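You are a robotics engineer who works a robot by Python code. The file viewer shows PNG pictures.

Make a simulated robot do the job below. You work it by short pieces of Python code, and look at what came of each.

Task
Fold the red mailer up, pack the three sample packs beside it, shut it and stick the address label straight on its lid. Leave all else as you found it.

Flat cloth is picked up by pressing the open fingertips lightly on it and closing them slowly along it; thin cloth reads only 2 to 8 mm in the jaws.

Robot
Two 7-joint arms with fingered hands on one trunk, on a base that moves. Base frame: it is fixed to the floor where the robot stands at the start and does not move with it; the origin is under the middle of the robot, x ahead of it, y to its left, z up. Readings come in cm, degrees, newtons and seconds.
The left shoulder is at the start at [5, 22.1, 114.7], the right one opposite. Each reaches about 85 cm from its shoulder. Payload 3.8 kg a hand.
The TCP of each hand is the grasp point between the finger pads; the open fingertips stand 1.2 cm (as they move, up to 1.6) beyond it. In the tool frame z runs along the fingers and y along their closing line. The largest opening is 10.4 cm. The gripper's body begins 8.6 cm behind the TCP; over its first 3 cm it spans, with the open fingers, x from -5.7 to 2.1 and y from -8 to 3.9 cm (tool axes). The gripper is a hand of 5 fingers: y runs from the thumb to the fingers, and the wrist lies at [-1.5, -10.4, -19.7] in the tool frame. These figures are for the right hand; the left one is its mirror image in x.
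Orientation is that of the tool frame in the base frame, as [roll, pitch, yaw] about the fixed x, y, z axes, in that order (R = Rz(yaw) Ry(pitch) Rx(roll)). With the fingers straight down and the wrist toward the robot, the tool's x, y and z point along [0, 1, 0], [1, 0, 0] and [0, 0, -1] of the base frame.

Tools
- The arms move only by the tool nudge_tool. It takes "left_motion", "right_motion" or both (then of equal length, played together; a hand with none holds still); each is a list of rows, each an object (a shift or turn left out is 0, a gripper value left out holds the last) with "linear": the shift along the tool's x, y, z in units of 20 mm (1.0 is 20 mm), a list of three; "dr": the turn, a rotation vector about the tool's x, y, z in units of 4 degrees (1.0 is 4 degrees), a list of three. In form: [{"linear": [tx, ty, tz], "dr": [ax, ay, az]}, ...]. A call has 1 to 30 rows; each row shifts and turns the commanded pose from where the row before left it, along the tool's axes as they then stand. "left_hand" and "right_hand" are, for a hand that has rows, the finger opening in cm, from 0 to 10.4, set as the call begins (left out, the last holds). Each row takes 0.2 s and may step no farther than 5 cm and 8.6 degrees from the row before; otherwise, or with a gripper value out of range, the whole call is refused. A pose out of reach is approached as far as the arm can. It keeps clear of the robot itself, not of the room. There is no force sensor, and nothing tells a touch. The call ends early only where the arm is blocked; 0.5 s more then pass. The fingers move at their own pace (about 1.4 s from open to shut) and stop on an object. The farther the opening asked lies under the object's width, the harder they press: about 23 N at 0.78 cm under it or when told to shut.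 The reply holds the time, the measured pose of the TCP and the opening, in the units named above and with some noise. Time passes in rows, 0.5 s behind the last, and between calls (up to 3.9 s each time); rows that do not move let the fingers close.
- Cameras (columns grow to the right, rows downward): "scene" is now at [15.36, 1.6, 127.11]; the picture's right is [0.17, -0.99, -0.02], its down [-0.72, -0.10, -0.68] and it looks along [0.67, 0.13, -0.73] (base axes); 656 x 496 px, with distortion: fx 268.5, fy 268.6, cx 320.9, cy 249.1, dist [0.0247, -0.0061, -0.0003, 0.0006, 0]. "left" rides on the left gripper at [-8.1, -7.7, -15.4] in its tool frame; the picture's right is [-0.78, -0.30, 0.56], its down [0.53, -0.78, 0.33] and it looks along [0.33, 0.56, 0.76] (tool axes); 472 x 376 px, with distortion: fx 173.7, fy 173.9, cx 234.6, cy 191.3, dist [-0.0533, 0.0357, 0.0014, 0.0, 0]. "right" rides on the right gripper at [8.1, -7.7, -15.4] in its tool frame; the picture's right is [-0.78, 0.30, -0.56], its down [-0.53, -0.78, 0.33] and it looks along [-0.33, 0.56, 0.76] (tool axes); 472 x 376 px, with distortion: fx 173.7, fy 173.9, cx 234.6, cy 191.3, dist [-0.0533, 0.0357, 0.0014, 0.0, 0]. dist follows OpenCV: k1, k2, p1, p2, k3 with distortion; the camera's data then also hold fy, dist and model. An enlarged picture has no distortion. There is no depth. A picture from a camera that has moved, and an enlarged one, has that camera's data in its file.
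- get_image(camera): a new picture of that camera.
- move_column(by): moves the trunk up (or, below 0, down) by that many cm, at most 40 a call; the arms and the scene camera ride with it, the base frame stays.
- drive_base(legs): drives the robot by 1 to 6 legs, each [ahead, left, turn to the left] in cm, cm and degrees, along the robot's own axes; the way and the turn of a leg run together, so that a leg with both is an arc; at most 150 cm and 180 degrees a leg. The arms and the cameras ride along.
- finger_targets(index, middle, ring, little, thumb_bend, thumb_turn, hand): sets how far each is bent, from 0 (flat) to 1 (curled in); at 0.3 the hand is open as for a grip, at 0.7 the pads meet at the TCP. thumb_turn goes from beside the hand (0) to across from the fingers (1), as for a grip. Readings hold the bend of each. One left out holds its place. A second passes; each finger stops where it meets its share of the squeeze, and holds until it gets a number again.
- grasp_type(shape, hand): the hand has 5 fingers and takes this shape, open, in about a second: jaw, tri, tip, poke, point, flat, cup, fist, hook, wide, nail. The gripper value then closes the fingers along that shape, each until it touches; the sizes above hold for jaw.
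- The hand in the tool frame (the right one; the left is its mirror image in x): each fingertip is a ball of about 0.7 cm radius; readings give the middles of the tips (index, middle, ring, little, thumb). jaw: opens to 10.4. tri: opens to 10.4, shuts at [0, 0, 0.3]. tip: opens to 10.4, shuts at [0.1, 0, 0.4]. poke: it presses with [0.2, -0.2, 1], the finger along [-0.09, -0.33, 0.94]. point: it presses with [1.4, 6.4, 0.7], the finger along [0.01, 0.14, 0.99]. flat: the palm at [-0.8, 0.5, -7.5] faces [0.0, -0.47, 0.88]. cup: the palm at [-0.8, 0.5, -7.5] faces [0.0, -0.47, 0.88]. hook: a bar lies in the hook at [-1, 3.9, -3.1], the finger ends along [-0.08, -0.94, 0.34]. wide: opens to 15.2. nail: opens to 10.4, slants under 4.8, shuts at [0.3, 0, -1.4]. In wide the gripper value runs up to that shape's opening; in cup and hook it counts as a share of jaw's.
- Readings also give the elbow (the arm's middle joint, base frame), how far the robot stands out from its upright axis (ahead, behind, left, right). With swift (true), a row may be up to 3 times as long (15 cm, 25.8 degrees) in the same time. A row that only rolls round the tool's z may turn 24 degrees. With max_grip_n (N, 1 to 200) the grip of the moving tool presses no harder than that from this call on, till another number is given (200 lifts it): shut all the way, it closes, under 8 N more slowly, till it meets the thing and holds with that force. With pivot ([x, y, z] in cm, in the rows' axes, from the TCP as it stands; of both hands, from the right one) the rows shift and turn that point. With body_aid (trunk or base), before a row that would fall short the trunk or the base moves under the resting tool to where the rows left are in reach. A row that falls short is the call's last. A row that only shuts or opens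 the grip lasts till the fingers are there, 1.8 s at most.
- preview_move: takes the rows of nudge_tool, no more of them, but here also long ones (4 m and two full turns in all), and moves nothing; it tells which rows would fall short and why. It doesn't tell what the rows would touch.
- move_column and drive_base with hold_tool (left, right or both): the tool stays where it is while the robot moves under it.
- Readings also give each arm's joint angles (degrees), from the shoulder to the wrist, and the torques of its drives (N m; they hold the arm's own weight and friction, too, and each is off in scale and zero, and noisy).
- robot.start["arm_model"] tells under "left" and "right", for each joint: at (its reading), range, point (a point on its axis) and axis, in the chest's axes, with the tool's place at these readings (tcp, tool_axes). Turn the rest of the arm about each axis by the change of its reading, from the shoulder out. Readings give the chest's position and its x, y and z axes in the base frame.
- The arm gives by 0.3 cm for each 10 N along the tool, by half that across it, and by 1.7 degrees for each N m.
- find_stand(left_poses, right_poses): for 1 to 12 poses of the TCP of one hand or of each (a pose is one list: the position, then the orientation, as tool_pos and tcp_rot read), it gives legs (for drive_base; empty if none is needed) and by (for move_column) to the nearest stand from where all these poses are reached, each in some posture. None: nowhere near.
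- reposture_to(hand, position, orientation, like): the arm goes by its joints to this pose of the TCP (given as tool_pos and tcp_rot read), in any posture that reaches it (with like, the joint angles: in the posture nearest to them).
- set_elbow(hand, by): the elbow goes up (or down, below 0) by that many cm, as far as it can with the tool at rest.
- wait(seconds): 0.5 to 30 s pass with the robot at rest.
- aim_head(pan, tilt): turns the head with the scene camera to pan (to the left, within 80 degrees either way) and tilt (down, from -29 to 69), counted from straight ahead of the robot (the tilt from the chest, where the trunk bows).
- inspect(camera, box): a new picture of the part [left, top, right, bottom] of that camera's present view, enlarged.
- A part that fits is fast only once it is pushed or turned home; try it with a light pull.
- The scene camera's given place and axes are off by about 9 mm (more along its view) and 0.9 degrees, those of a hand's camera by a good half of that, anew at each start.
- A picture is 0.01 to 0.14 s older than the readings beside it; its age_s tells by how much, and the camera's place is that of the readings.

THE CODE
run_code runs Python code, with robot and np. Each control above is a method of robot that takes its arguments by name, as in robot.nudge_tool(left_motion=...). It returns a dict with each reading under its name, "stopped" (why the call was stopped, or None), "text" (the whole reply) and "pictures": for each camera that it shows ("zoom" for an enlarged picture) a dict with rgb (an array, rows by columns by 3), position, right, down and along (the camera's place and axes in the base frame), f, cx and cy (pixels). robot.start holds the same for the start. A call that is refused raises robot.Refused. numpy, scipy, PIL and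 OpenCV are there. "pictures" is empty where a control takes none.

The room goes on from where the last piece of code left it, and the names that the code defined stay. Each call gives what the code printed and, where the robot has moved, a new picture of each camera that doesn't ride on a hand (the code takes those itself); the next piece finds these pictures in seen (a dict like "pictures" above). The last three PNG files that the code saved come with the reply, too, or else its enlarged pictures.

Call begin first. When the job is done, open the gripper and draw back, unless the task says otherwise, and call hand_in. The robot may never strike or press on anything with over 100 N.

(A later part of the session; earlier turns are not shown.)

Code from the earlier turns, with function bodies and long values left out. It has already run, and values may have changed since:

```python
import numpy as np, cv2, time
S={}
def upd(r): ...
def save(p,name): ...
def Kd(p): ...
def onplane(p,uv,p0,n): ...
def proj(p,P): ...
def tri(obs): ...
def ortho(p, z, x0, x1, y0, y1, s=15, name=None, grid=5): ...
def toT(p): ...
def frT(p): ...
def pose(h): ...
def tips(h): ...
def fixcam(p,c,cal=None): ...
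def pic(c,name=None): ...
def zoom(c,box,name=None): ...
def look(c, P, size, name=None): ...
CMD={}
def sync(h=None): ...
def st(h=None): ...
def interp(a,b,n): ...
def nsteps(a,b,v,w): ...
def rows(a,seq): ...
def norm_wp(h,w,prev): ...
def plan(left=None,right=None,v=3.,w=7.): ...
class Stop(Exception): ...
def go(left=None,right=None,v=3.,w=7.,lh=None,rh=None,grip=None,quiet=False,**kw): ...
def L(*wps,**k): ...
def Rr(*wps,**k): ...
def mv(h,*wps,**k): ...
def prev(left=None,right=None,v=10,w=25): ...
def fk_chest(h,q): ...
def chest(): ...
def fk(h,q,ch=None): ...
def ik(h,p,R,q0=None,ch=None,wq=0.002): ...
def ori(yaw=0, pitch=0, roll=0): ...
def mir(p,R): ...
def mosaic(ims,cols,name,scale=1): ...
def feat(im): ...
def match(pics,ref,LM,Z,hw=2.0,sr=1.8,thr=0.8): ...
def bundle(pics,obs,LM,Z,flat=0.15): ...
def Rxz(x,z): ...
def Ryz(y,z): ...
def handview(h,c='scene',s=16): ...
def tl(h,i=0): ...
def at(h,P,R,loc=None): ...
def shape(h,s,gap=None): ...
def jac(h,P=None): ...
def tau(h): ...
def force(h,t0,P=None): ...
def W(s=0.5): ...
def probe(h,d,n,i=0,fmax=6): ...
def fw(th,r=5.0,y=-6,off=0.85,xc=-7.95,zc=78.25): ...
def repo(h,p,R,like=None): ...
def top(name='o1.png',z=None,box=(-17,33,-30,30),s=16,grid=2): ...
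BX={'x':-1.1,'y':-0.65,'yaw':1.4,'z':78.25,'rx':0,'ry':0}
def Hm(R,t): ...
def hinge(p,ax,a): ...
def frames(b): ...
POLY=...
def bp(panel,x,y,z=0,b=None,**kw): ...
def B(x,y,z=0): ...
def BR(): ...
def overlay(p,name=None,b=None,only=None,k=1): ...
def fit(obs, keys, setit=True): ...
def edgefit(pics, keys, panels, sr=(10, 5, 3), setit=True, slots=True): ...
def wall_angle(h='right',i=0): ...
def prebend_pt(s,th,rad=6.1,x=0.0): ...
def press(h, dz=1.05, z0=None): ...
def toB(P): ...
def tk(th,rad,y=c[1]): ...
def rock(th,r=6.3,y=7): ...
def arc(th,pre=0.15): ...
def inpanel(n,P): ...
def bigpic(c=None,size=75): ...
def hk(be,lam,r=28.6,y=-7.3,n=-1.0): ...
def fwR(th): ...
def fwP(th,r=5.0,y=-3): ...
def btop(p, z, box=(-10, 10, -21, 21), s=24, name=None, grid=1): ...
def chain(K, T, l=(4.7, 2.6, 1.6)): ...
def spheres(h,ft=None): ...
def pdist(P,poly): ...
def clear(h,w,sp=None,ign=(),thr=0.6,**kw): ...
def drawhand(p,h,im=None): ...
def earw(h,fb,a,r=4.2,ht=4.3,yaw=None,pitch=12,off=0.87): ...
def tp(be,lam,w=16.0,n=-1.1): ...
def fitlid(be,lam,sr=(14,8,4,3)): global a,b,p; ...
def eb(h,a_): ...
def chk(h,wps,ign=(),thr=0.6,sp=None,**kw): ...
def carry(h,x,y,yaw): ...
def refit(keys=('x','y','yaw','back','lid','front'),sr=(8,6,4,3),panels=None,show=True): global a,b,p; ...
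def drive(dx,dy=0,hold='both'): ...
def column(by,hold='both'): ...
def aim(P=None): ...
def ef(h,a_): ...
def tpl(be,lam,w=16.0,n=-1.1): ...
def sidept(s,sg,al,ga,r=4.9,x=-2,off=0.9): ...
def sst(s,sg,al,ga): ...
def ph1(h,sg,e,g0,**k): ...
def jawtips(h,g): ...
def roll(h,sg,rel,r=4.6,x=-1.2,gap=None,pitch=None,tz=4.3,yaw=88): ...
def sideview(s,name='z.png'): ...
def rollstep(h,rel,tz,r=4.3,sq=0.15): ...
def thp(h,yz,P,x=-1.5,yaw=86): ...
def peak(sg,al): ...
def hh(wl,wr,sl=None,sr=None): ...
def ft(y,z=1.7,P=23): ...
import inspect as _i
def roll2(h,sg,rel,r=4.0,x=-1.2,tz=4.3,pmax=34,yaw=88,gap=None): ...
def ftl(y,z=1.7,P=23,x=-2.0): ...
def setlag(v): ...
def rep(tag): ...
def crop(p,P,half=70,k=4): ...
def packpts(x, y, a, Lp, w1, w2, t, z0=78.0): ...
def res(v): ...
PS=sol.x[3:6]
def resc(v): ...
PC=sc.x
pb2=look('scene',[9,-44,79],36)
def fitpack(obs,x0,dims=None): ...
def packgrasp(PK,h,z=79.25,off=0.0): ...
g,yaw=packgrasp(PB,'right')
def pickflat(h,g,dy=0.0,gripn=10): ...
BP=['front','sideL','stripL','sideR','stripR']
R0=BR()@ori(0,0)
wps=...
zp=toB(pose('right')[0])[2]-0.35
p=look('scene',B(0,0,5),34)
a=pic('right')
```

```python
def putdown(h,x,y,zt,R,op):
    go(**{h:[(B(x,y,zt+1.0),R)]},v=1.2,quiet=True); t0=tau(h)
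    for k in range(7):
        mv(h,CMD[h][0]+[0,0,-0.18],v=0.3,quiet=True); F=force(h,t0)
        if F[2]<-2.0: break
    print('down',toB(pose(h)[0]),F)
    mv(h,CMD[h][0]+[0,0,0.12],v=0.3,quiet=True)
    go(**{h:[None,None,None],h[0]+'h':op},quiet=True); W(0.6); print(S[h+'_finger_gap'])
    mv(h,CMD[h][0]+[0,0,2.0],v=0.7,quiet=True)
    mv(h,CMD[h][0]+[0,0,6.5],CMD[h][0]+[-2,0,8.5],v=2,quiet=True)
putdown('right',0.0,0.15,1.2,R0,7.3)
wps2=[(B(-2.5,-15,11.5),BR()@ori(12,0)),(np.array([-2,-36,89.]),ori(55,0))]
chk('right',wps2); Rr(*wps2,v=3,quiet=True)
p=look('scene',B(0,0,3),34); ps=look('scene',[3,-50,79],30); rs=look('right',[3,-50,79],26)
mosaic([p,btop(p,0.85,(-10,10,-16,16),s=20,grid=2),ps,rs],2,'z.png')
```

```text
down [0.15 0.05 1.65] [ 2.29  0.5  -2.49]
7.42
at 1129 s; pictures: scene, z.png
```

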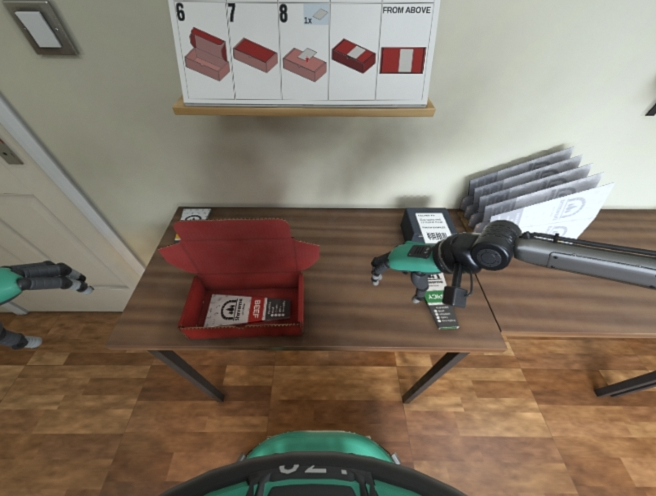

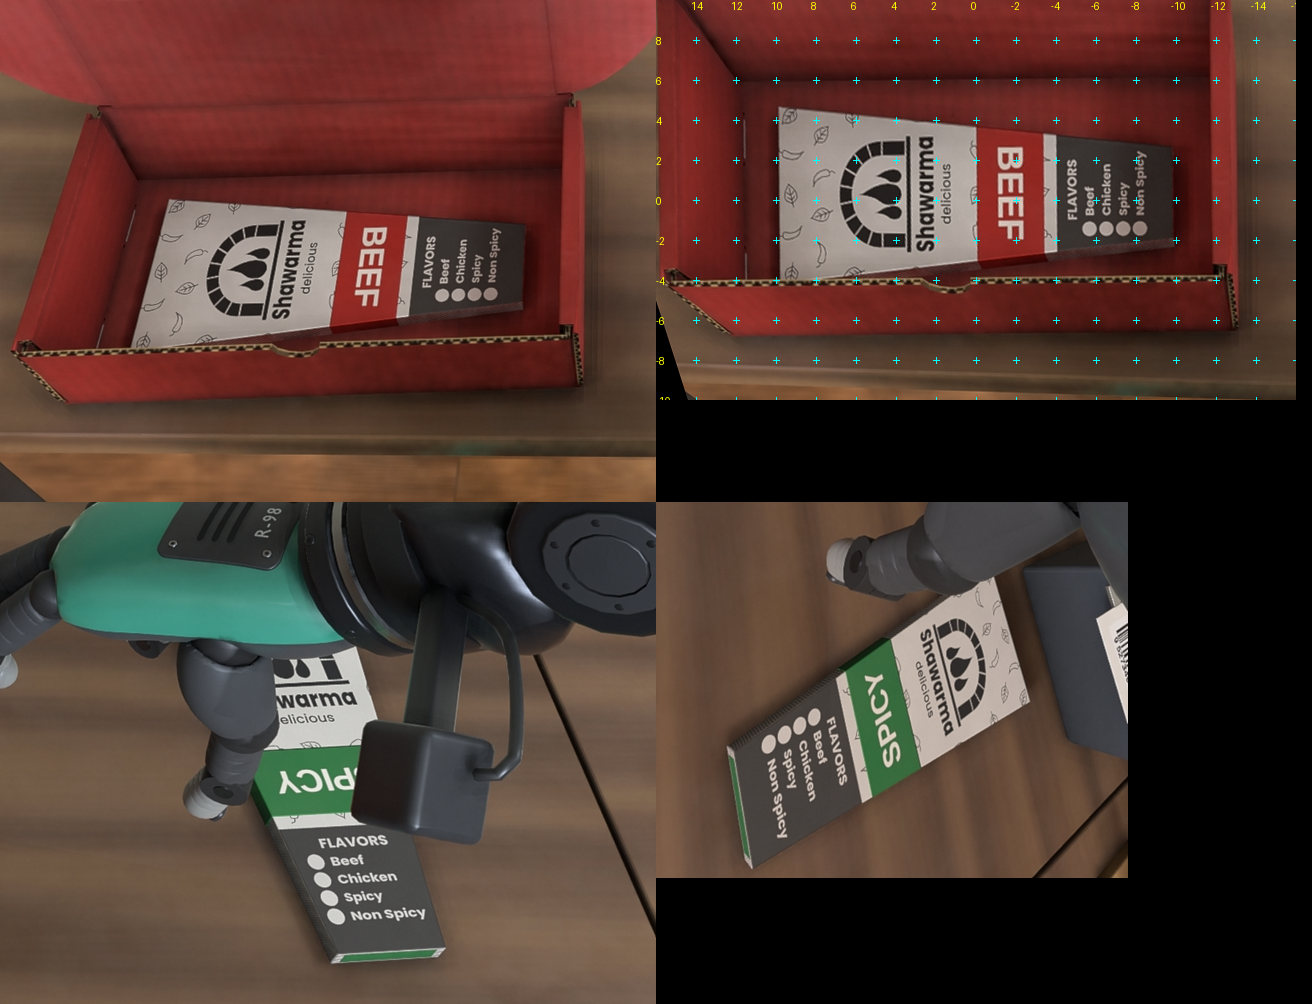

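```python
PS=fitpack([(ps,(339,451),'Nlt'),(ps,(445,446),'Nrt'),(ps,(332,461),'Nlb'),(pb2,(323,194),'Wlt'),(pb2,(476,186),'Wrt'),(rs,(373,200),'Wrt'),(rs,(78,243),'Nlt')],PS)
g,yaw=packgrasp(PS,'right'); print(g[0],yaw)
wps=[(g[0]+[0,0,8],g[1]),(g[0]+[0,0,2.0],g[1])]
prev(right=wps+[g]); Rr(*wps,v=2,rh=8.2); print(tips('right')[[0,1,4]])
mosaic([look('scene',g[0],22),look('right',g[0],20)],2,'z.png')
```

```text
[  3.82 -49.5    2.56] [-2. -1. -0. -1. -1. -3.  2. -5.  0. -2. -4. -1. -7.  4.]
[  3.67 -49.51  79.25] 92.55793711249555
every row is in reach
right fingertips at the last pose, as now bent (base frame): [[67.9, -17.6, 78.8], [69.4, -16.8, 78.8], [73.0, -20.8, 84.8], [74.1, -20.4, 85.4], [72.3, -25.3, 78.9]]
right pos [  3.69 -49.77  81.03] rpy [-180.     0.1 -177.3] err [ 0.02 -0.26 -0.22] [ 0.  -0.1  0.1] gap 8.22 q [  62.   52.  -87.   61.  125.  -64. -102.]
[[  2.54 -45.08  80.56]
 [  4.23 -44.91  80.7 ]
 [  3.89 -54.67  80.72]]
at 1132 s; pictures: scene, z.png
```

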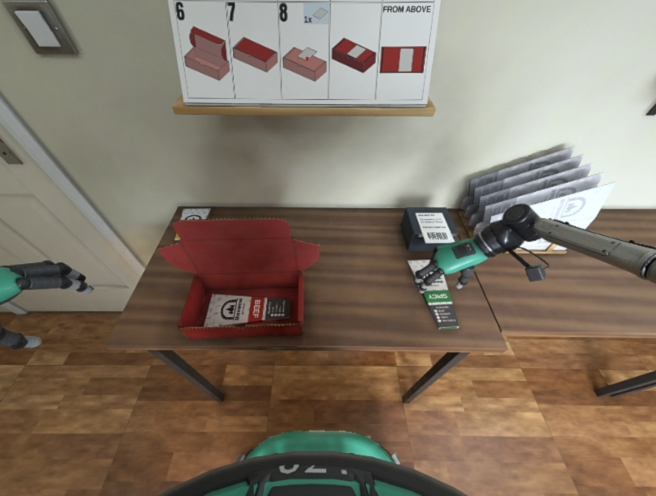

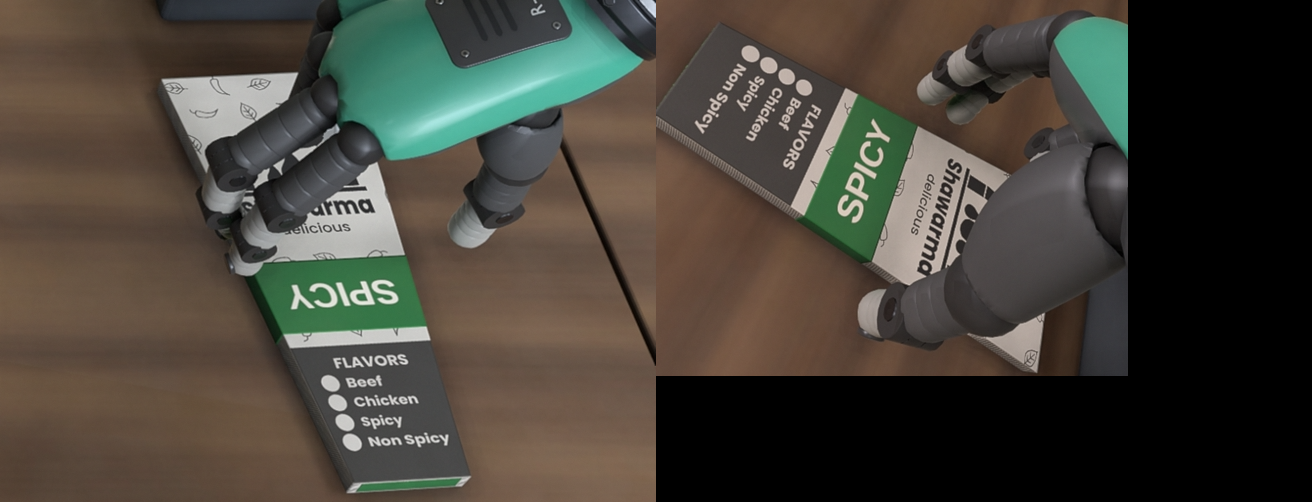

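```python
pickflat('right',(g[0]+[0,0,0.2],g[1]),dy=0.3)
Rr(CMD['right'][0]+[0,0,0.8],CMD['right'][0]+[0,0,3],v=0.6,quiet=True); print('gap',S['right_finger_gap'])
mosaic([look('scene',g[0],26),look('right',g[0],24)],2,'z.png')
wps=[(np.array([2,-48,88.]),g[1]),(np.array([-1,-33,89.]),ori(45,0)),(B(-2.5,-15,10.5),BR()@ori(12,0)),(B(-2,0,10),R0),(B(0,0,8.6),R0)]
prev(right=wps)
```

```text
[79.28 79.42 79.46] [-0.34  0.12  0.27]
[79.03 79.17 79.21] [ 0.07  0.19 -0.32]
[78.79 78.93 78.97] [ 0.2   0.31 -0.37]
[78.81 78.95 78.99] [-0.46  0.03  0.02]
[78.79 78.93 78.95] [ 0.57  0.54 -2.46]
gap 6.36 [[  2.82 -45.49  78.85]
 [  4.66 -45.26  78.85]
 [  4.02 -53.04  78.93]]
gap 6.36
every row is in reach
right fingertips at the last pose, as now bent (base frame): [[51.7, 22.5, 86.3], [52.5, 21.0, 86.3], [48.9, 17.9, 93.2], [49.3, 16.7, 93.7], [44.9, 18.9, 86.4]]
at 1139 s; pictures: scene, z.png
```

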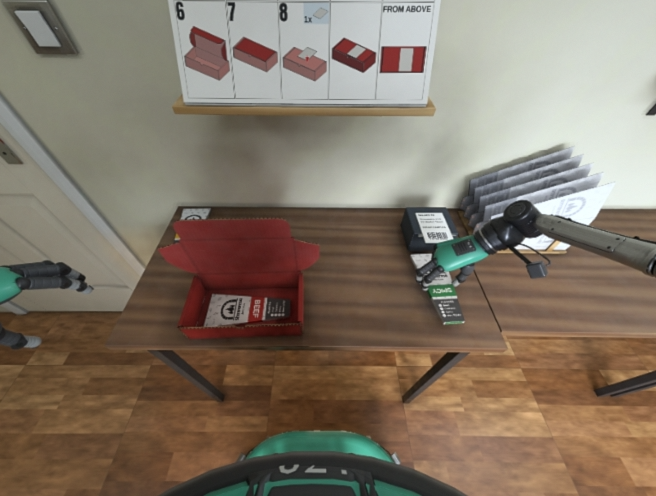

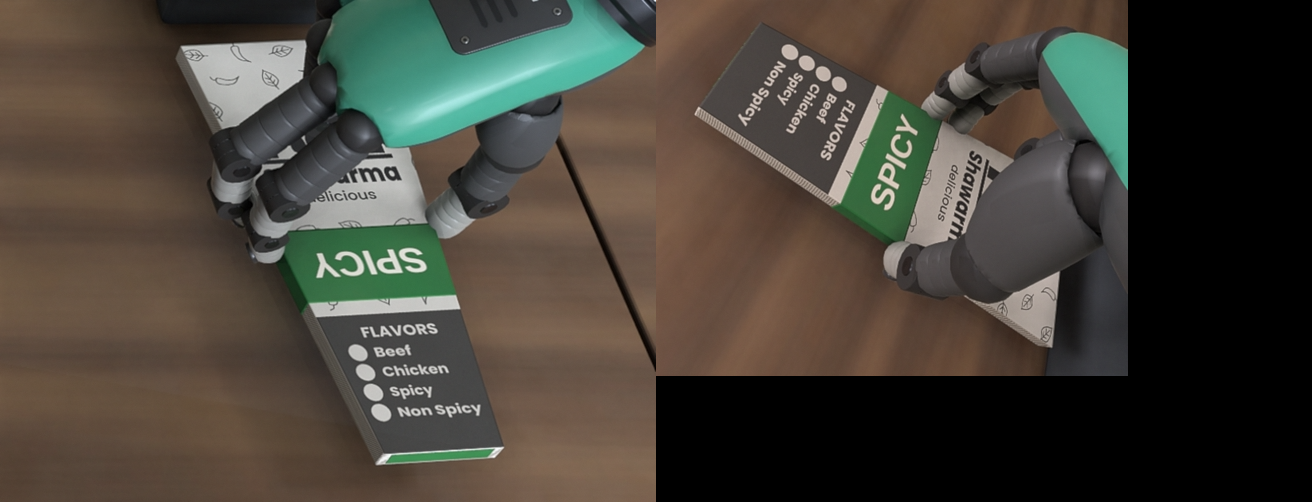

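```python
wps=[(np.array([0,-48.5,83.]),g[1]),(np.array([-0.5,-46,88.]),g[1])]+wps[1:]
Rr(*wps,v=2.5,w=7); print(S['right_finger_gap'])
zp=toB(pose('right')[0])[2]-0.35
p=look('scene',B(0,0,5),34); a=pic('right')
mosaic([btop(p,zp,(-10,10,-16,16),s=20,grid=2),btop(a,zp,(-10,10,-16,16),s=20,grid=2)],2,'z.png')
```

```text
right pos [-1.78 -2.89 86.62] rpy [180.   0.  91.] err [ 0.06 -0.03 -0.23] [ 0. -0. -0.] gap 6.3 q [ 58.  -3. -90.  82.  18. -84.  87.]
6.3
at 1145 s; pictures: scene, z.png
```

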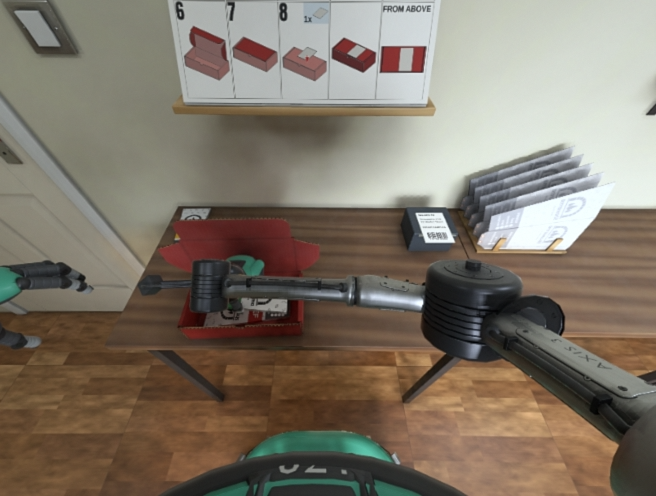

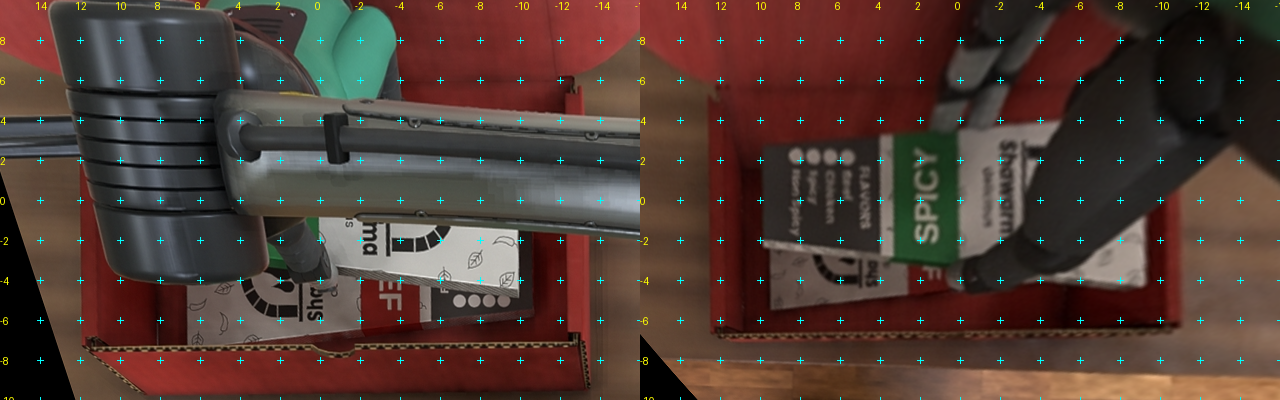

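```python
putdown('right',0.0,0.1,2.3,R0,7.3)
wps2=[(B(-2.5,-15,11.5),BR()@ori(12,0)),(np.array([-2,-36,90.]),ori(55,5))]
Rr(*wps2,v=3)
p=look('scene',B(0,0,3),34)
mosaic([p,btop(p,1.8,(-10,10,-16,16),s=20,grid=2)],2,'z.png')
c0,A0=chest(); ql=np.array([20,30,-30,80,80,-60,-60.])
for cx,cy in [(-39,2),(-40,8),(-42,8),(-45,14)]:
    ch=(np.array([cx,cy,c0[2]]),A0); print(cx,cy)
    for nm,w in [('chick',(np.array([24,20,79.]),ori(-89,0))),('chick p15',(np.array([24,20,79.]),ori(-89,0,-10))),('up',(np.array([0,28,92.]),ori(-50,0))),('over',(np.array([-4,-3,89.]),ori(0,0))),('place',(np.array([-2,-3,81]),ori(0,0)))]:
        q,e=ik('left',*w,q0=ql,ch=ch); print('  ',nm,np.round(q),round(e,3))
print(S['trunk travel left (down, up)'])
```

```text
down [0.2  0.05 2.14] [-2.27 -0.5  -3.07]
7.47
right pos [ -2.03 -36.01  90.04] rpy [175.    0.3 145.1] err [-0.03 -0.01  0.04] [-0.2 -0.2  0.1] gap 7.43 q [ 73.  70. -99. 116.  79. -27. -12.]
-39 2
   chick [  63.    9.  -36.   11.   77.  -70. -104.] 3.377
   chick p15 [ 64.   9. -42.  11.  81. -75. -98.] 5.975
   up [-11.  44.   8. 123.  66. -74. -33.] 0.001
   over [  0.   1. -50. 118. -29. -90.  43.] 0.002
   place [ -3.  -0. -46. 105. -30. -75.  46.] 0.002
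-40 8
   chick [  64.    4.  -42.   11.   80.  -66. -100.] 3.886
   chick p15 [ 64.   4. -36.  11.  73. -72. -94.] 6.488
   up [ -3.  45.  -6. 124.  59. -71. -22.] 0.001
   over [  9.  -6. -56. 106. -28. -93.  50.] 0.002
   place [  7.  -5. -53.  94. -29. -79.  54.] 0.002
-42 8
   chick [  64.    4.  -37.   11.   75.  -66. -100.] 5.368
   chick p15 [ 64.   4. -35.  11.  72. -71. -94.] 7.958
   up [  3.  46. -10. 120.  60. -70. -22.] 0.001
   over [ 12.  -6. -55. 104. -26. -92.  50.] 0.002
   place [ 10.  -6. -52.  91. -27. -78.  53.] 0.002
-45 14
   chick [ 64.  -1. -37.  11.  73. -60. -96.] 7.836
   chick p15 [ 65.  -1. -38.  11.  74. -66. -90.] 10.383
   up [ 15.  38. -21. 116.  52. -73. -16.] 0.001
   over [ 23. -14. -58.  87. -22. -90.  57.] 0.002
   place [ 23. -14. -57.  72. -22. -76.  61.] 0.002
[-33.4, 12.2]
at 1159 s; pictures: scene, z.png
```

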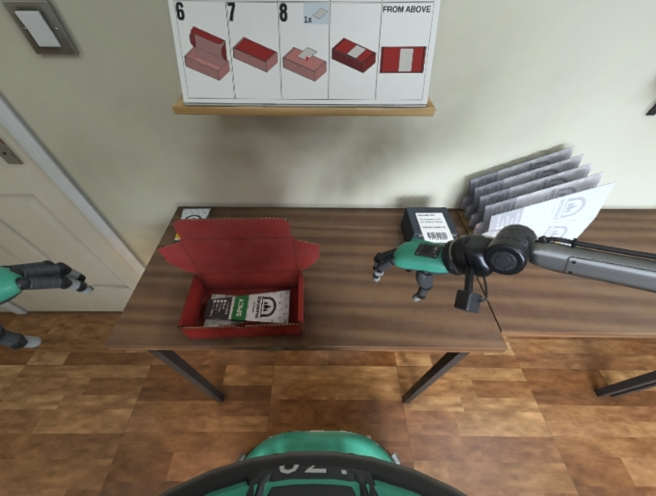

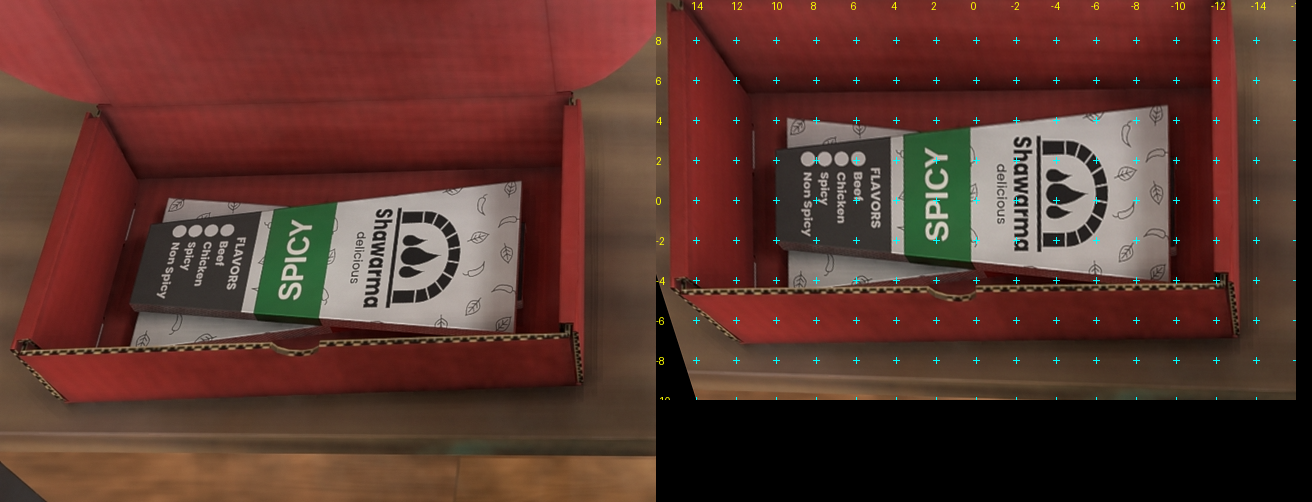

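```python
upd(robot.set_elbow(hand='right',by=-22)); st()
w=(np.array([0,-40,92.]),ori(70,15)); Rr(w,v=2.5,quiet=True)
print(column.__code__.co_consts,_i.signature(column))
drive(3,23,hold='right')
```

```text
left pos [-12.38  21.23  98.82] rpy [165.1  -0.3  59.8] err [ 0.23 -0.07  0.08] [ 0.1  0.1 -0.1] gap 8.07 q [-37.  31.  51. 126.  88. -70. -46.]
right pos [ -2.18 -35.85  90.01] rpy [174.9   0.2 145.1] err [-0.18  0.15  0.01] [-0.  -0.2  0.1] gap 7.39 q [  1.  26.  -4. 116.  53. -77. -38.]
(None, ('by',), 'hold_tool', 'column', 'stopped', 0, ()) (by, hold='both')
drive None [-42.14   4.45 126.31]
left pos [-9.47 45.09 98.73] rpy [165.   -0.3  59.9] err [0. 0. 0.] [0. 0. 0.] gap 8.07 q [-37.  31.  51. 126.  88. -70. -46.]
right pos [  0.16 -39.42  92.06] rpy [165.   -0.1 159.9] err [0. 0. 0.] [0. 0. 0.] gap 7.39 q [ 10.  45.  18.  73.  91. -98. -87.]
at 1168 s; pictures: scene
```

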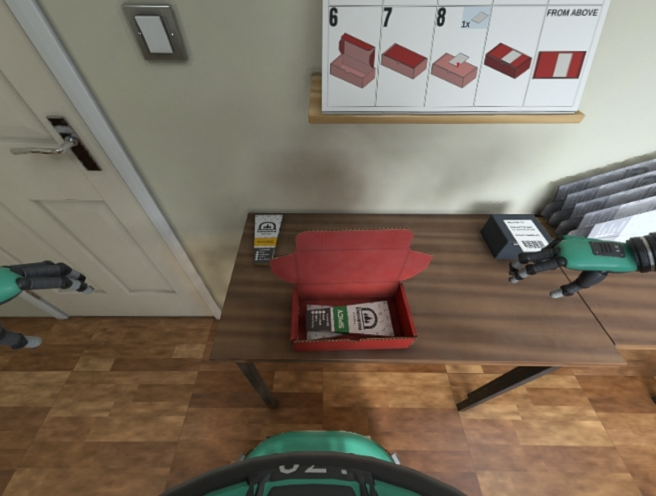

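```python
w=(np.array([6,28,95.]),ori(-75,5)); prev(left=[w]); chk('left',[w],thr=2); L(w,v=3)
column(-10); print(chest(),S['stands out'])
for w in [(np.array([24,20,79.]),ori(-89,0)),(np.array([22,20,79.]),ori(-89,0)),(np.array([-2,-3,89.]),ori(0,0))]: print(ik('left',*w))
```

```text
every row is in reach
left fingertips at the last pose, as now bent (base frame): [[46.7, 47.7, 95.0], [48.1, 48.7, 95.0], [49.4, 49.6, 95.4], [50.4, 50.8, 96.7], [41.6, 55.7, 94.3]]
left pos [ 5.92 27.88 95.11] rpy [175.    0.4  14.7] err [-0.08 -0.12  0.11] [-0.1  0.4 -0.3] gap 8.07 q [ 26.  46. -18.  95.  86. -80. -57.]
column None [-39.49   4.56 116.23]
left pos [ 5.97 27.86 95.16] rpy [175.1   0.3  14.9] err [0. 0. 0.] [0. 0. 0.] gap 8.07 q [ 35.  52. -12. 106.  92. -88. -45.]
right pos [  0.11 -39.49  92.02] rpy [165.    0.  159.8] err [0. 0. 0.] [0. 0. 0.] gap 7.39 q [  11.   50.   27.   87.   99. -104.  -73.]
(array([-39.49,   4.56, 116.23]), array([[ 0.99,  0.  ,  0.13],
       [-0.  ,  1.  , -0.  ],
       [-0.13,  0.  ,  0.99]])) [52.7, 38.6, 52.3, 64.3]
(array([ 76.95,   6.99, -34.4 ,  11.16,  72.68, -79.68, -96.59]), np.float64(0.7592682963361881))
(array([ 67.86,  13.51, -34.95,  31.23,  73.56, -82.69, -87.59]), np.float64(0.006436667747833723))
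(array([  35.96,    1.78,  -59.26,  118.2 ,   -7.02, -112.25,   56.57]), np.float64(0.001985364078065271))
at 1172 s; pictures: scene
```

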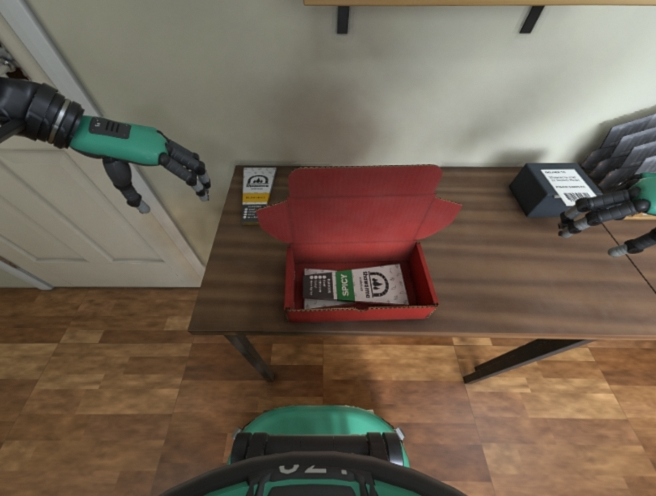

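```python
drive(2.5,0)
shape('left','tri',7.9)
w=(np.array([17,27,88.]),ori(-89,0)); prev(left=[w]); chk('left',[w],thr=2); L(w,v=2.5)
pc=look('scene',[25,20,79],26); lc=look('left',[24,20,79],24)
mosaic([pc,lc],2,'z.png')
```

```text
drive None [-36.86   4.48 116.05]
left pos [ 5.96 27.82 95.13] rpy [175.    0.4  15. ] err [0. 0. 0.] [0. 0. 0.] gap 8.07 q [ 28.  54.  -7. 112.  94. -87. -44.]
right pos [  0.14 -39.39  91.97] rpy [165.   -0.1 159.9] err [0. 0. 0.] [0. 0. 0.] gap 7.39 q [   5.   48.   34.   92.  100. -106.  -72.]
left tri [[-0.84, 4.66, 0.4], [0.82, 4.58, 0.37], [2.52, -0.69, -5.54], [3.6, -0.78, -6.24], [-0.04, -4.69, 0.3]] 7.85
every row is in reach
left fingertips at the last pose, as now bent (base frame): [[56.1, 50.3, 87.6], [57.6, 51.0, 87.6], [57.1, 56.6, 93.5], [58.1, 57.1, 94.2], [53.3, 59.3, 87.7]]
left pos [16.92 27.08 87.81] rpy [-179.9    0.2    0.9] err [-0.08  0.08 -0.19] [ 0.1  0.2 -0.1] gap 7.85 q [ 54.  36. -29.  74.  83. -95. -70.]
at 1178 s; pictures: scene, z.png
```

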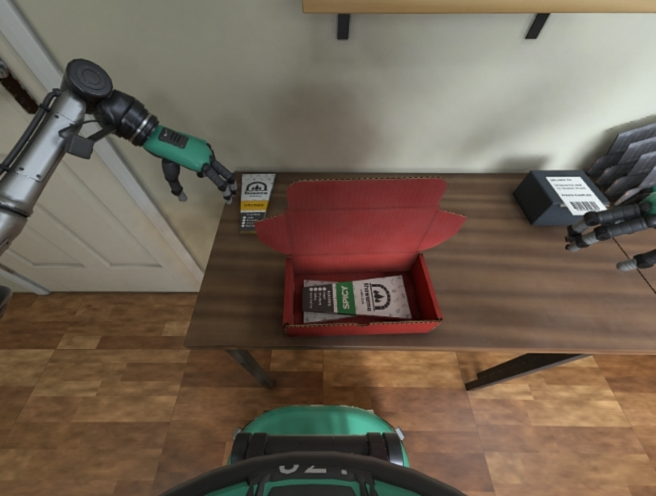

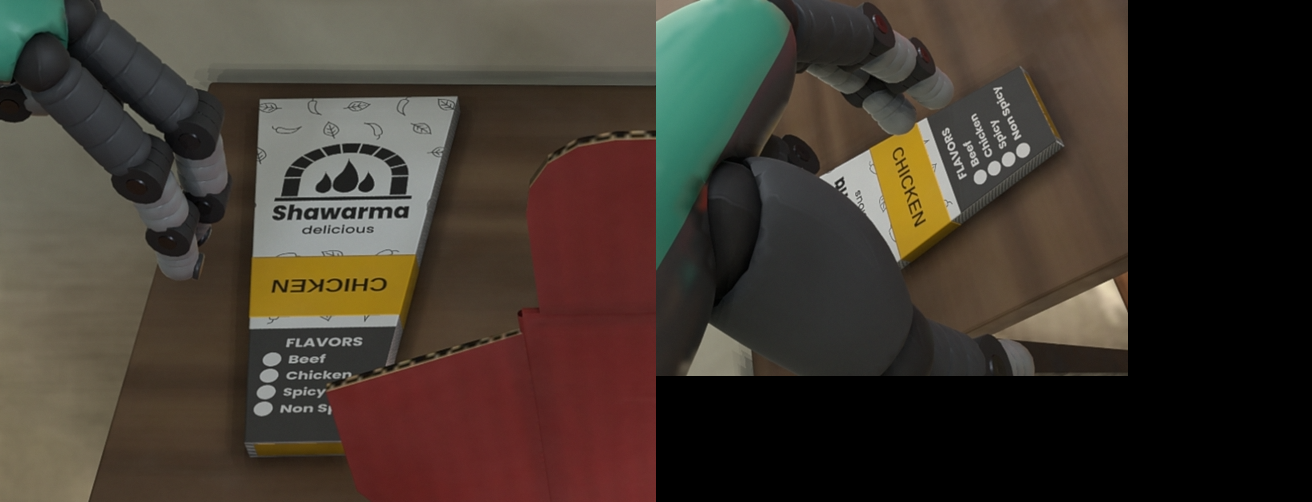

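```python
PC=fitpack([(pc,(260,99),'Wlt'),(pc,(458,96),'Wrt'),(pc,(245,443),'Nlt'),(pc,(247,457),'Nlb'),(lc,(364,66),'Nrt'),(lc,(402,140),'Nlt'),(lc,(408,146),'Nlb')],PC)
g,yaw=packgrasp(PC,'left',off=-1.2); print(g[0],yaw)
wps=[(g[0]+[0,0,6],g[1]),(g[0]+[0,0,2.0],g[1])]
prev(left=wps+[g]); chk('left',wps,thr=2); print(ik('left',*g)); L(*wps,v=1.5); print(tips('left')[[0,1,4]])
mosaic([look('scene',g[0],22),look('left',g[0],20)],2,'z.png')
```

```text
[25.17 20.03  0.95] [ 1.  1. -1.  1. -3.  2. -1.  0. -2. -1. -3. -0. -2. -2.]
[23.82 20.01 79.25] -89.05449722584662
every row is in reach
left fingertips at the last pose, as now bent (base frame): [[65.0, 46.3, 78.8], [66.5, 47.0, 78.8], [66.0, 52.5, 84.7], [67.0, 53.0, 85.4], [62.2, 55.3, 78.9]]
(array([ 65.12,  16.67, -36.53,  38.85,  75.6 , -83.22, -83.99]), np.float64(0.0020750315434262955))
left pos [23.82 19.96 81.01] rpy [-179.9   -0.1    0.8] err [-0.   -0.05 -0.24] [ 0.1 -0.1 -0.1] gap 7.85 q [ 65.  18. -36.  42.  75. -85. -82.]
[[23.04 15.29 80.6 ]
 [24.7  15.39 80.63]
 [23.71 24.65 80.72]]
at 1181 s; pictures: scene, z.png
```

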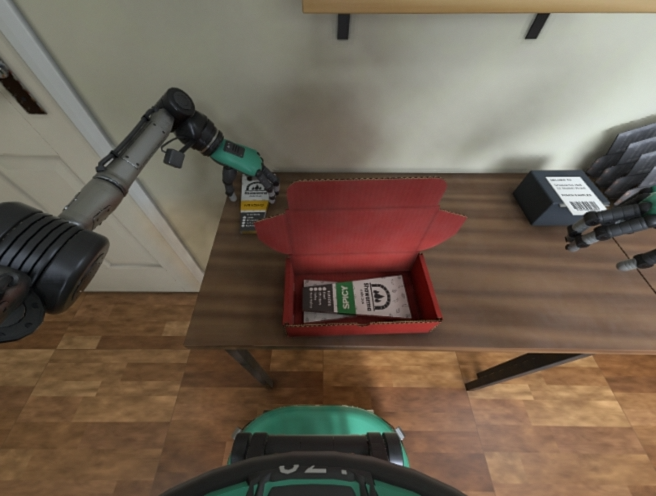

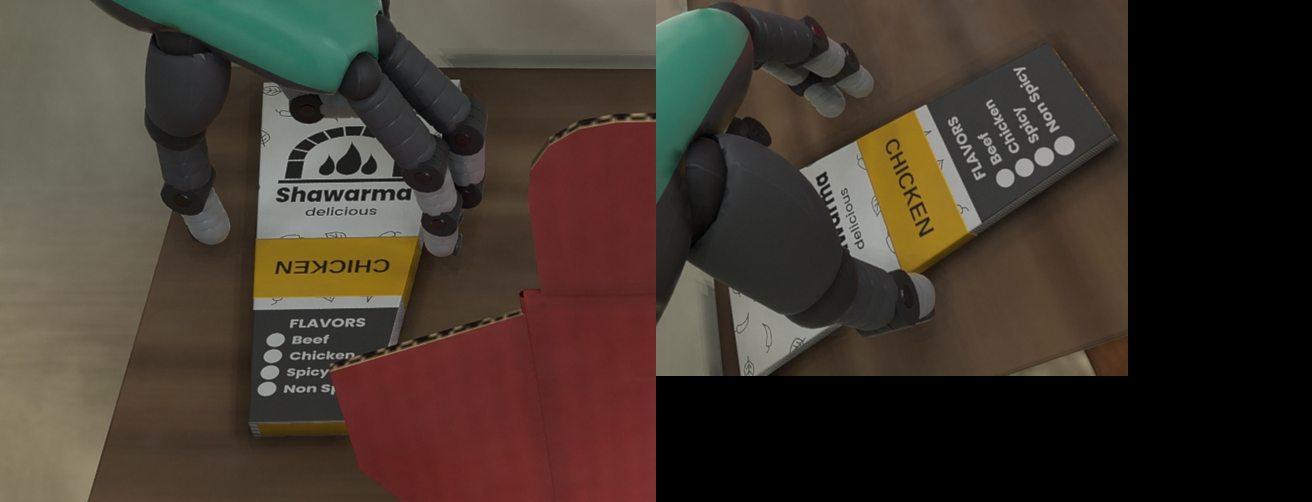

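```python
pickflat('left',(g[0]+[0,0,0.1],g[1]),dy=0.0,gripn=12)
L(CMD['left'][0]+[0,0,0.8],CMD['left'][0]+[-0.5,0,3],v=0.6,quiet=True); print('gap',S['left_finger_gap'])
i1=look('left',g[0],28)
wps=[(np.array([20,25,85.]),g[1]),(np.array([3,25,89.]),g[1])]
chk('left',wps,thr=2); L(*wps,v=2.5,quiet=True); print('gap',S['left_finger_gap'])
column(10); drive(-6,5)
p=bigpic(size=50); edgefit([p,pic('left')],['x','y','yaw'],BP,sr=(8,6,4,3))
R0=BR()@ori(0,0)
wps=[(np.array([-2,22,90.]),ori(-45,0)),(B(-2.8,13,11.5),BR()@ori(-12,0)),(B(-2,-1.2,10.5),R0),(B(0,-1.2,8.8),R0)]
prev(left=wps); chk('left',wps,thr=1.0); print([hh(w,pose('right'))[2] for w in wps])
mosaic([i1,overlay(p)],2,'z.png')
```

```text
[79.39 79.42 79.51] [-0.59  0.64  0.53]
[79.18 79.21 79.3 ] [-0.06 -0.08  0.29]
[78.91 78.94 79.03] [-0.2   0.04  0.33]
[78.79 78.82 78.91] [-0.29 -0.18  0.3 ]
[78.67 78.7  78.77] [ 0.03 -0.53 -2.19]
gap 5.85 [[23.24 16.31 78.71]
 [24.95 16.13 78.66]
 [23.91 23.73 78.79]]
gap 5.85
gap 5.87
column None [-39.58   4.56 126.15]
left pos [ 2.88 24.92 88.6 ] rpy [-179.9    0.     0.8] err [0. 0. 0.] [0. 0. 0.] gap 5.87 q [ 20.  47. -25. 101.  83. -80. -66.]
right pos [  0.1  -39.39  91.94] rpy [165.   -0.2 159.9] err [0. 0. 0.] [0. 0. 0.] gap 7.39 q [  4.  44.  24.  79.  92. -99. -86.]
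drive None [-45.41   9.7  126.04]
left pos [ 3.   25.06 88.88] rpy [-179.9   -0.1    0.9] err [0. 0. 0.] [0. 0. 0.] gap 5.84 q [ 34.  35. -32.  87.  78. -82. -65.]
right pos [  0.42 -39.09  91.99] rpy [165.   -0.1 160. ] err [0. 0. 0.] [0. 0. 0.] gap 7.39 q [  31.   47.    8.   48.   86. -102.  -98.]
{'x': -1.75, 'y': -2.75, 'yaw': 1.31} n 232 med px 0.76
every row is in reach
left fingertips at the last pose, as now bent (base frame): [[52.5, 19.9, 86.6], [51.9, 21.6, 86.6], [47.5, 21.5, 93.6], [46.8, 22.6, 94.1], [45.3, 17.9, 86.7]]
[np.float64(51.3), np.float64(39.4), np.float64(23.9), np.float64(22.6)]
at 1195 s; pictures: scene, z.png
```

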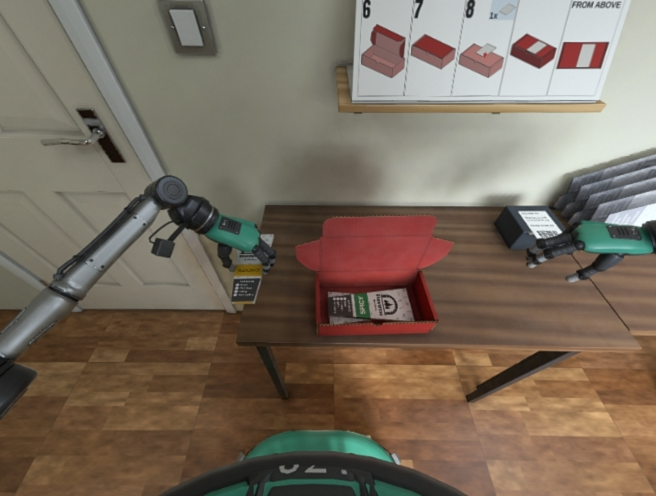

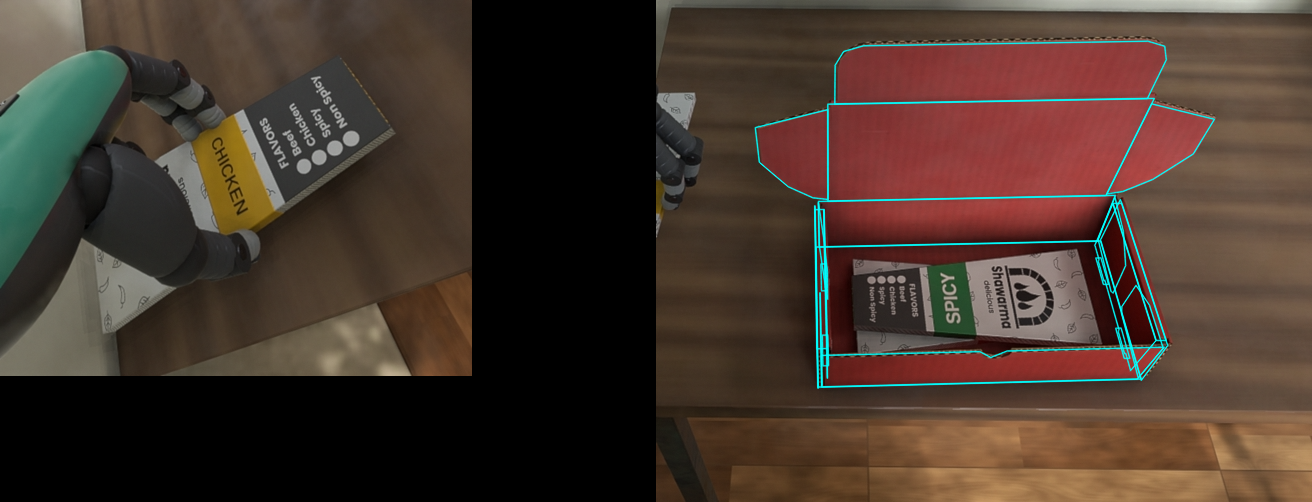

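```python
L(*wps,v=2.5,w=7); print(S['left_finger_gap'])
zp=toB(pose('left')[0])[2]-0.35
p=look('scene',B(0,0,5),34); a=pic('left')
mosaic([btop(p,zp,(-10,10,-16,16),s=20,grid=2),btop(a,zp,(-10,10,-16,16),s=20,grid=2)],2,'z.png')
```

```text
left pos [-1.61 -4.03 86.88] rpy [-179.8   -0.3   91.3] err [ 0.11 -0.08 -0.17] [ 0.3  0.2 -0. ] gap 5.79 q [ 35.  -4. -66.  87.  -6. -89.  67.]
5.79
at 1199 s; pictures: scene, z.png
```

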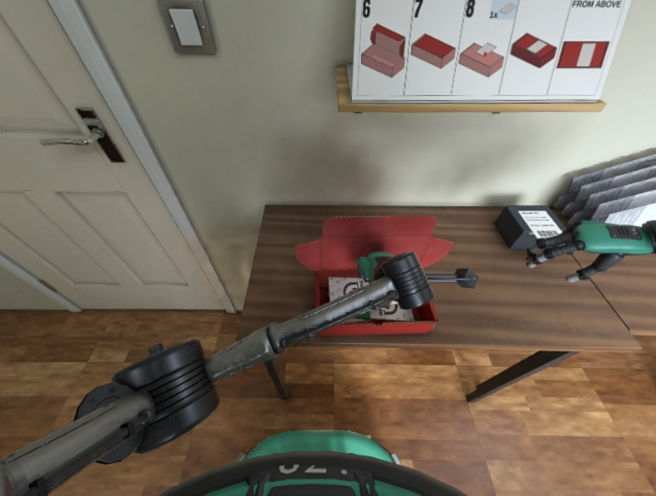

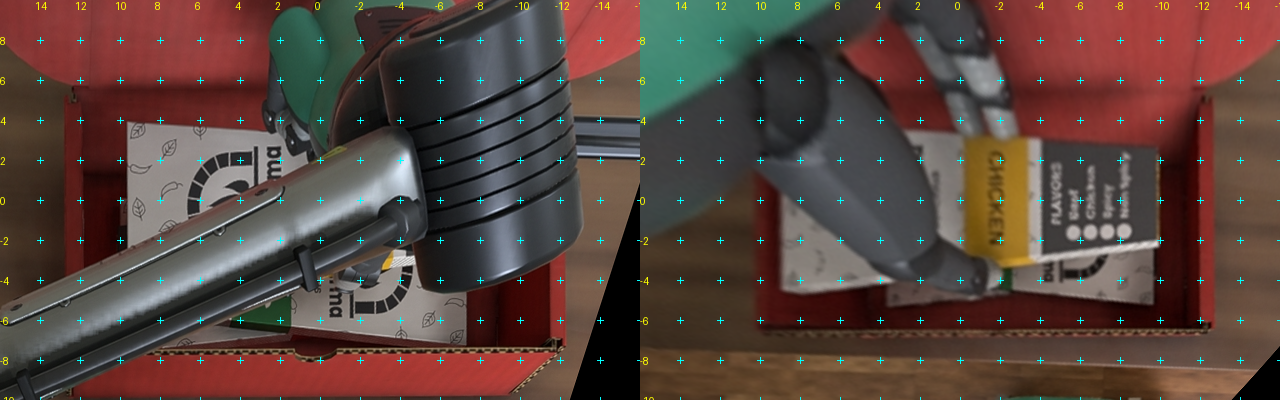

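```python
putdown('left',0.1,-1.05,3.2,R0,7.1)
wps2=[(B(-3,13,13),BR()@ori(-12,0)),(np.array([-3,24,92.]),ori(-60,10))]
chk('left',wps2,thr=1); L(*wps2,v=3)
p=look('scene',B(0,0,3),34)
mosaic([p,btop(p,2.8,(-10,10,-16,16),s=20,grid=2),look('left',B(0,0,6),36),look('scene',[33,-12,135],45)],2,'z.png')
```

```text
down [ 0.11 -1.02  2.99] [ 0.78 -1.18 -2.45]
7.12
left pos [-3.26 23.98 91.77] rpy [170.2   0.   30. ] err [-0.26 -0.02 -0.23] [ 0.2  0.1 -0. ] gap 7.12 q [ 42.  70. -63. 118.  82. -34. -23.]
at 1212 s; pictures: scene, z.png
```

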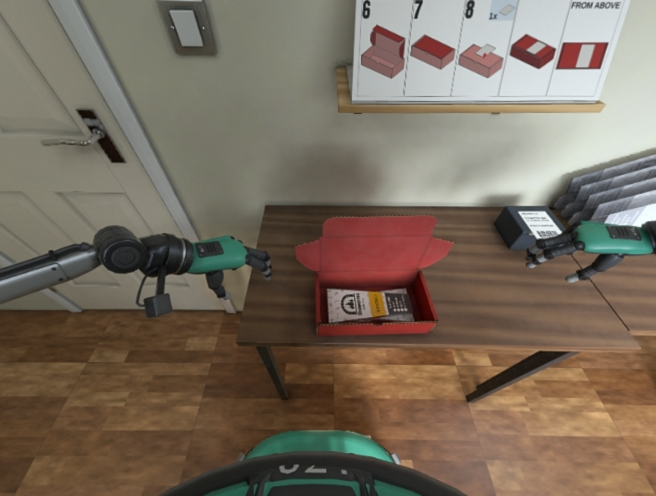

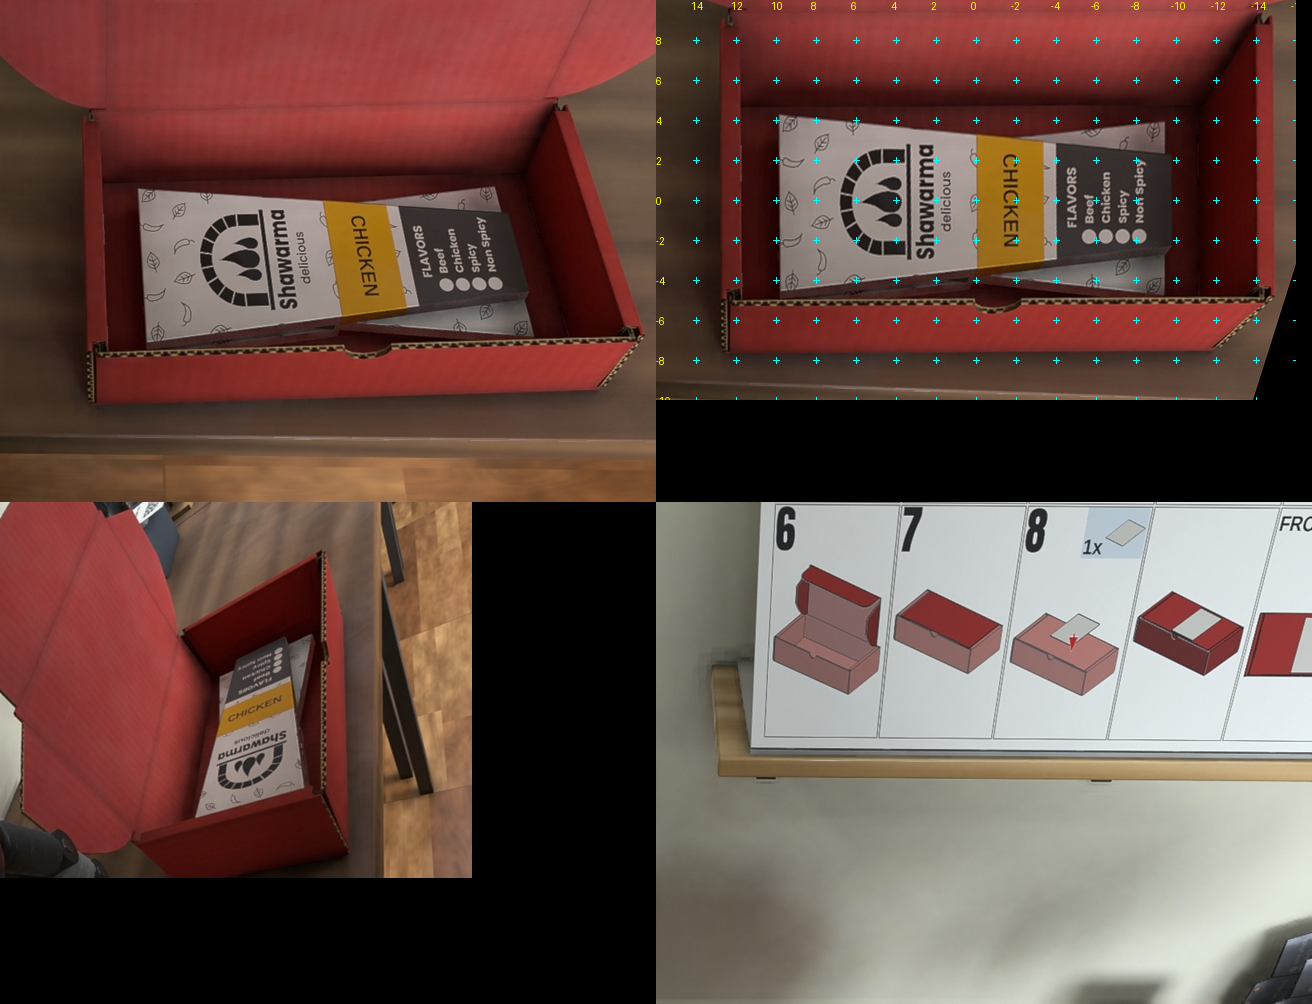

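```python
print(POLY['wingL'],POLY['tuck'],POLY['lid'],POLY['innerL'])
upd(robot.set_elbow(hand='left',by=-15))
drive(-4,-12); 
p=bigpic(size=55); a=pic('right'); b=pic('left')
edgefit([p,a,b],['x','y','yaw'],BP,sr=(8,6,4,3))
edgefit([p,a,b],['lid','tuck','wingL','wingR'],['lid','tuck','wingL','wingR'],sr=(8,6,4,3))
l2=look('left',B(5,8,12),34); r2=look('right',B(5,-8,12),34)
mosaic([overlay(p),overlay(l2),overlay(r2),l2],2,'z.png'); print(BX)
```

```text
[(13, 11.75), (13.3, 13), (15, 15), (18.4, 17.1), (22.7, 17.1), (24.6, 11.75)] [(25.2, -11.25), (29.2, -11.25), (30.5, -10.7), (31, -9.4), (31, 9.4), (30.5, 10.7), (29.2, 11.25), (25.2, 11.25)] [(12.75, -11.75), (25.2, -11.75), (25.2, 11.75), (12.75, 11.75)] [(-6.15, 19.9), (-5.85, 25.95), (-4.4, 25.95), (-4.3, 26.2), (-2.4, 26.2), (-2.3, 25.95), (2.3, 25.95), (2.4, 26.2), (4.3, 26.2), (4.4, 25.95), (5.85, 25.95), (6.15, 19.9)]
drive None [-49.65  -2.19 125.98]
left pos [-3.32 24.06 91.76] rpy [170.2   0.   29.9] err [0. 0. 0.] [0. 0. 0.] gap 7.12 q [  6.  44.  -1. 102.  82. -71. -53.]
right pos [  0.26 -39.11  91.9 ] rpy [165.   -0.1 159.9] err [0. 0. 0.] [0. 0. 0.] gap 7.39 q [ 24.  38.   6.  70.  84. -94. -82.]
{'x': -1.76, 'y': -2.92, 'yaw': 1.61} n 377 med px 0.83
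{'lid': 5.53, 'tuck': 2.75, 'wingL': 1.38, 'wingR': 0.15} n 173 med px 0.88
{'x': np.float64(-1.7568788730588052), 'y': np.float64(-2.917958653414481), 'yaw': np.float64(1.6139627198368942), 'z': 78.25, 'rx': 0, 'ry': 0, 'front': 88, 'back': 85, 'lid': np.float64(5.530293154565134), 'tuck': np.float64(2.7541372922259346), 'wingL': np.float64(1.3821175222841344), 'wingR': np.float64(0.15226313872086006), 'earFL': 90, 'earFR': 89, 'earBL': 96, 'earBR': 94, 'sideL': 90, 'sideR': 90, 'stripL': 90, 'stripR': 88, 'innerL': 90, 'innerR': 92}
at 1217 s; pictures: scene, z.png
```

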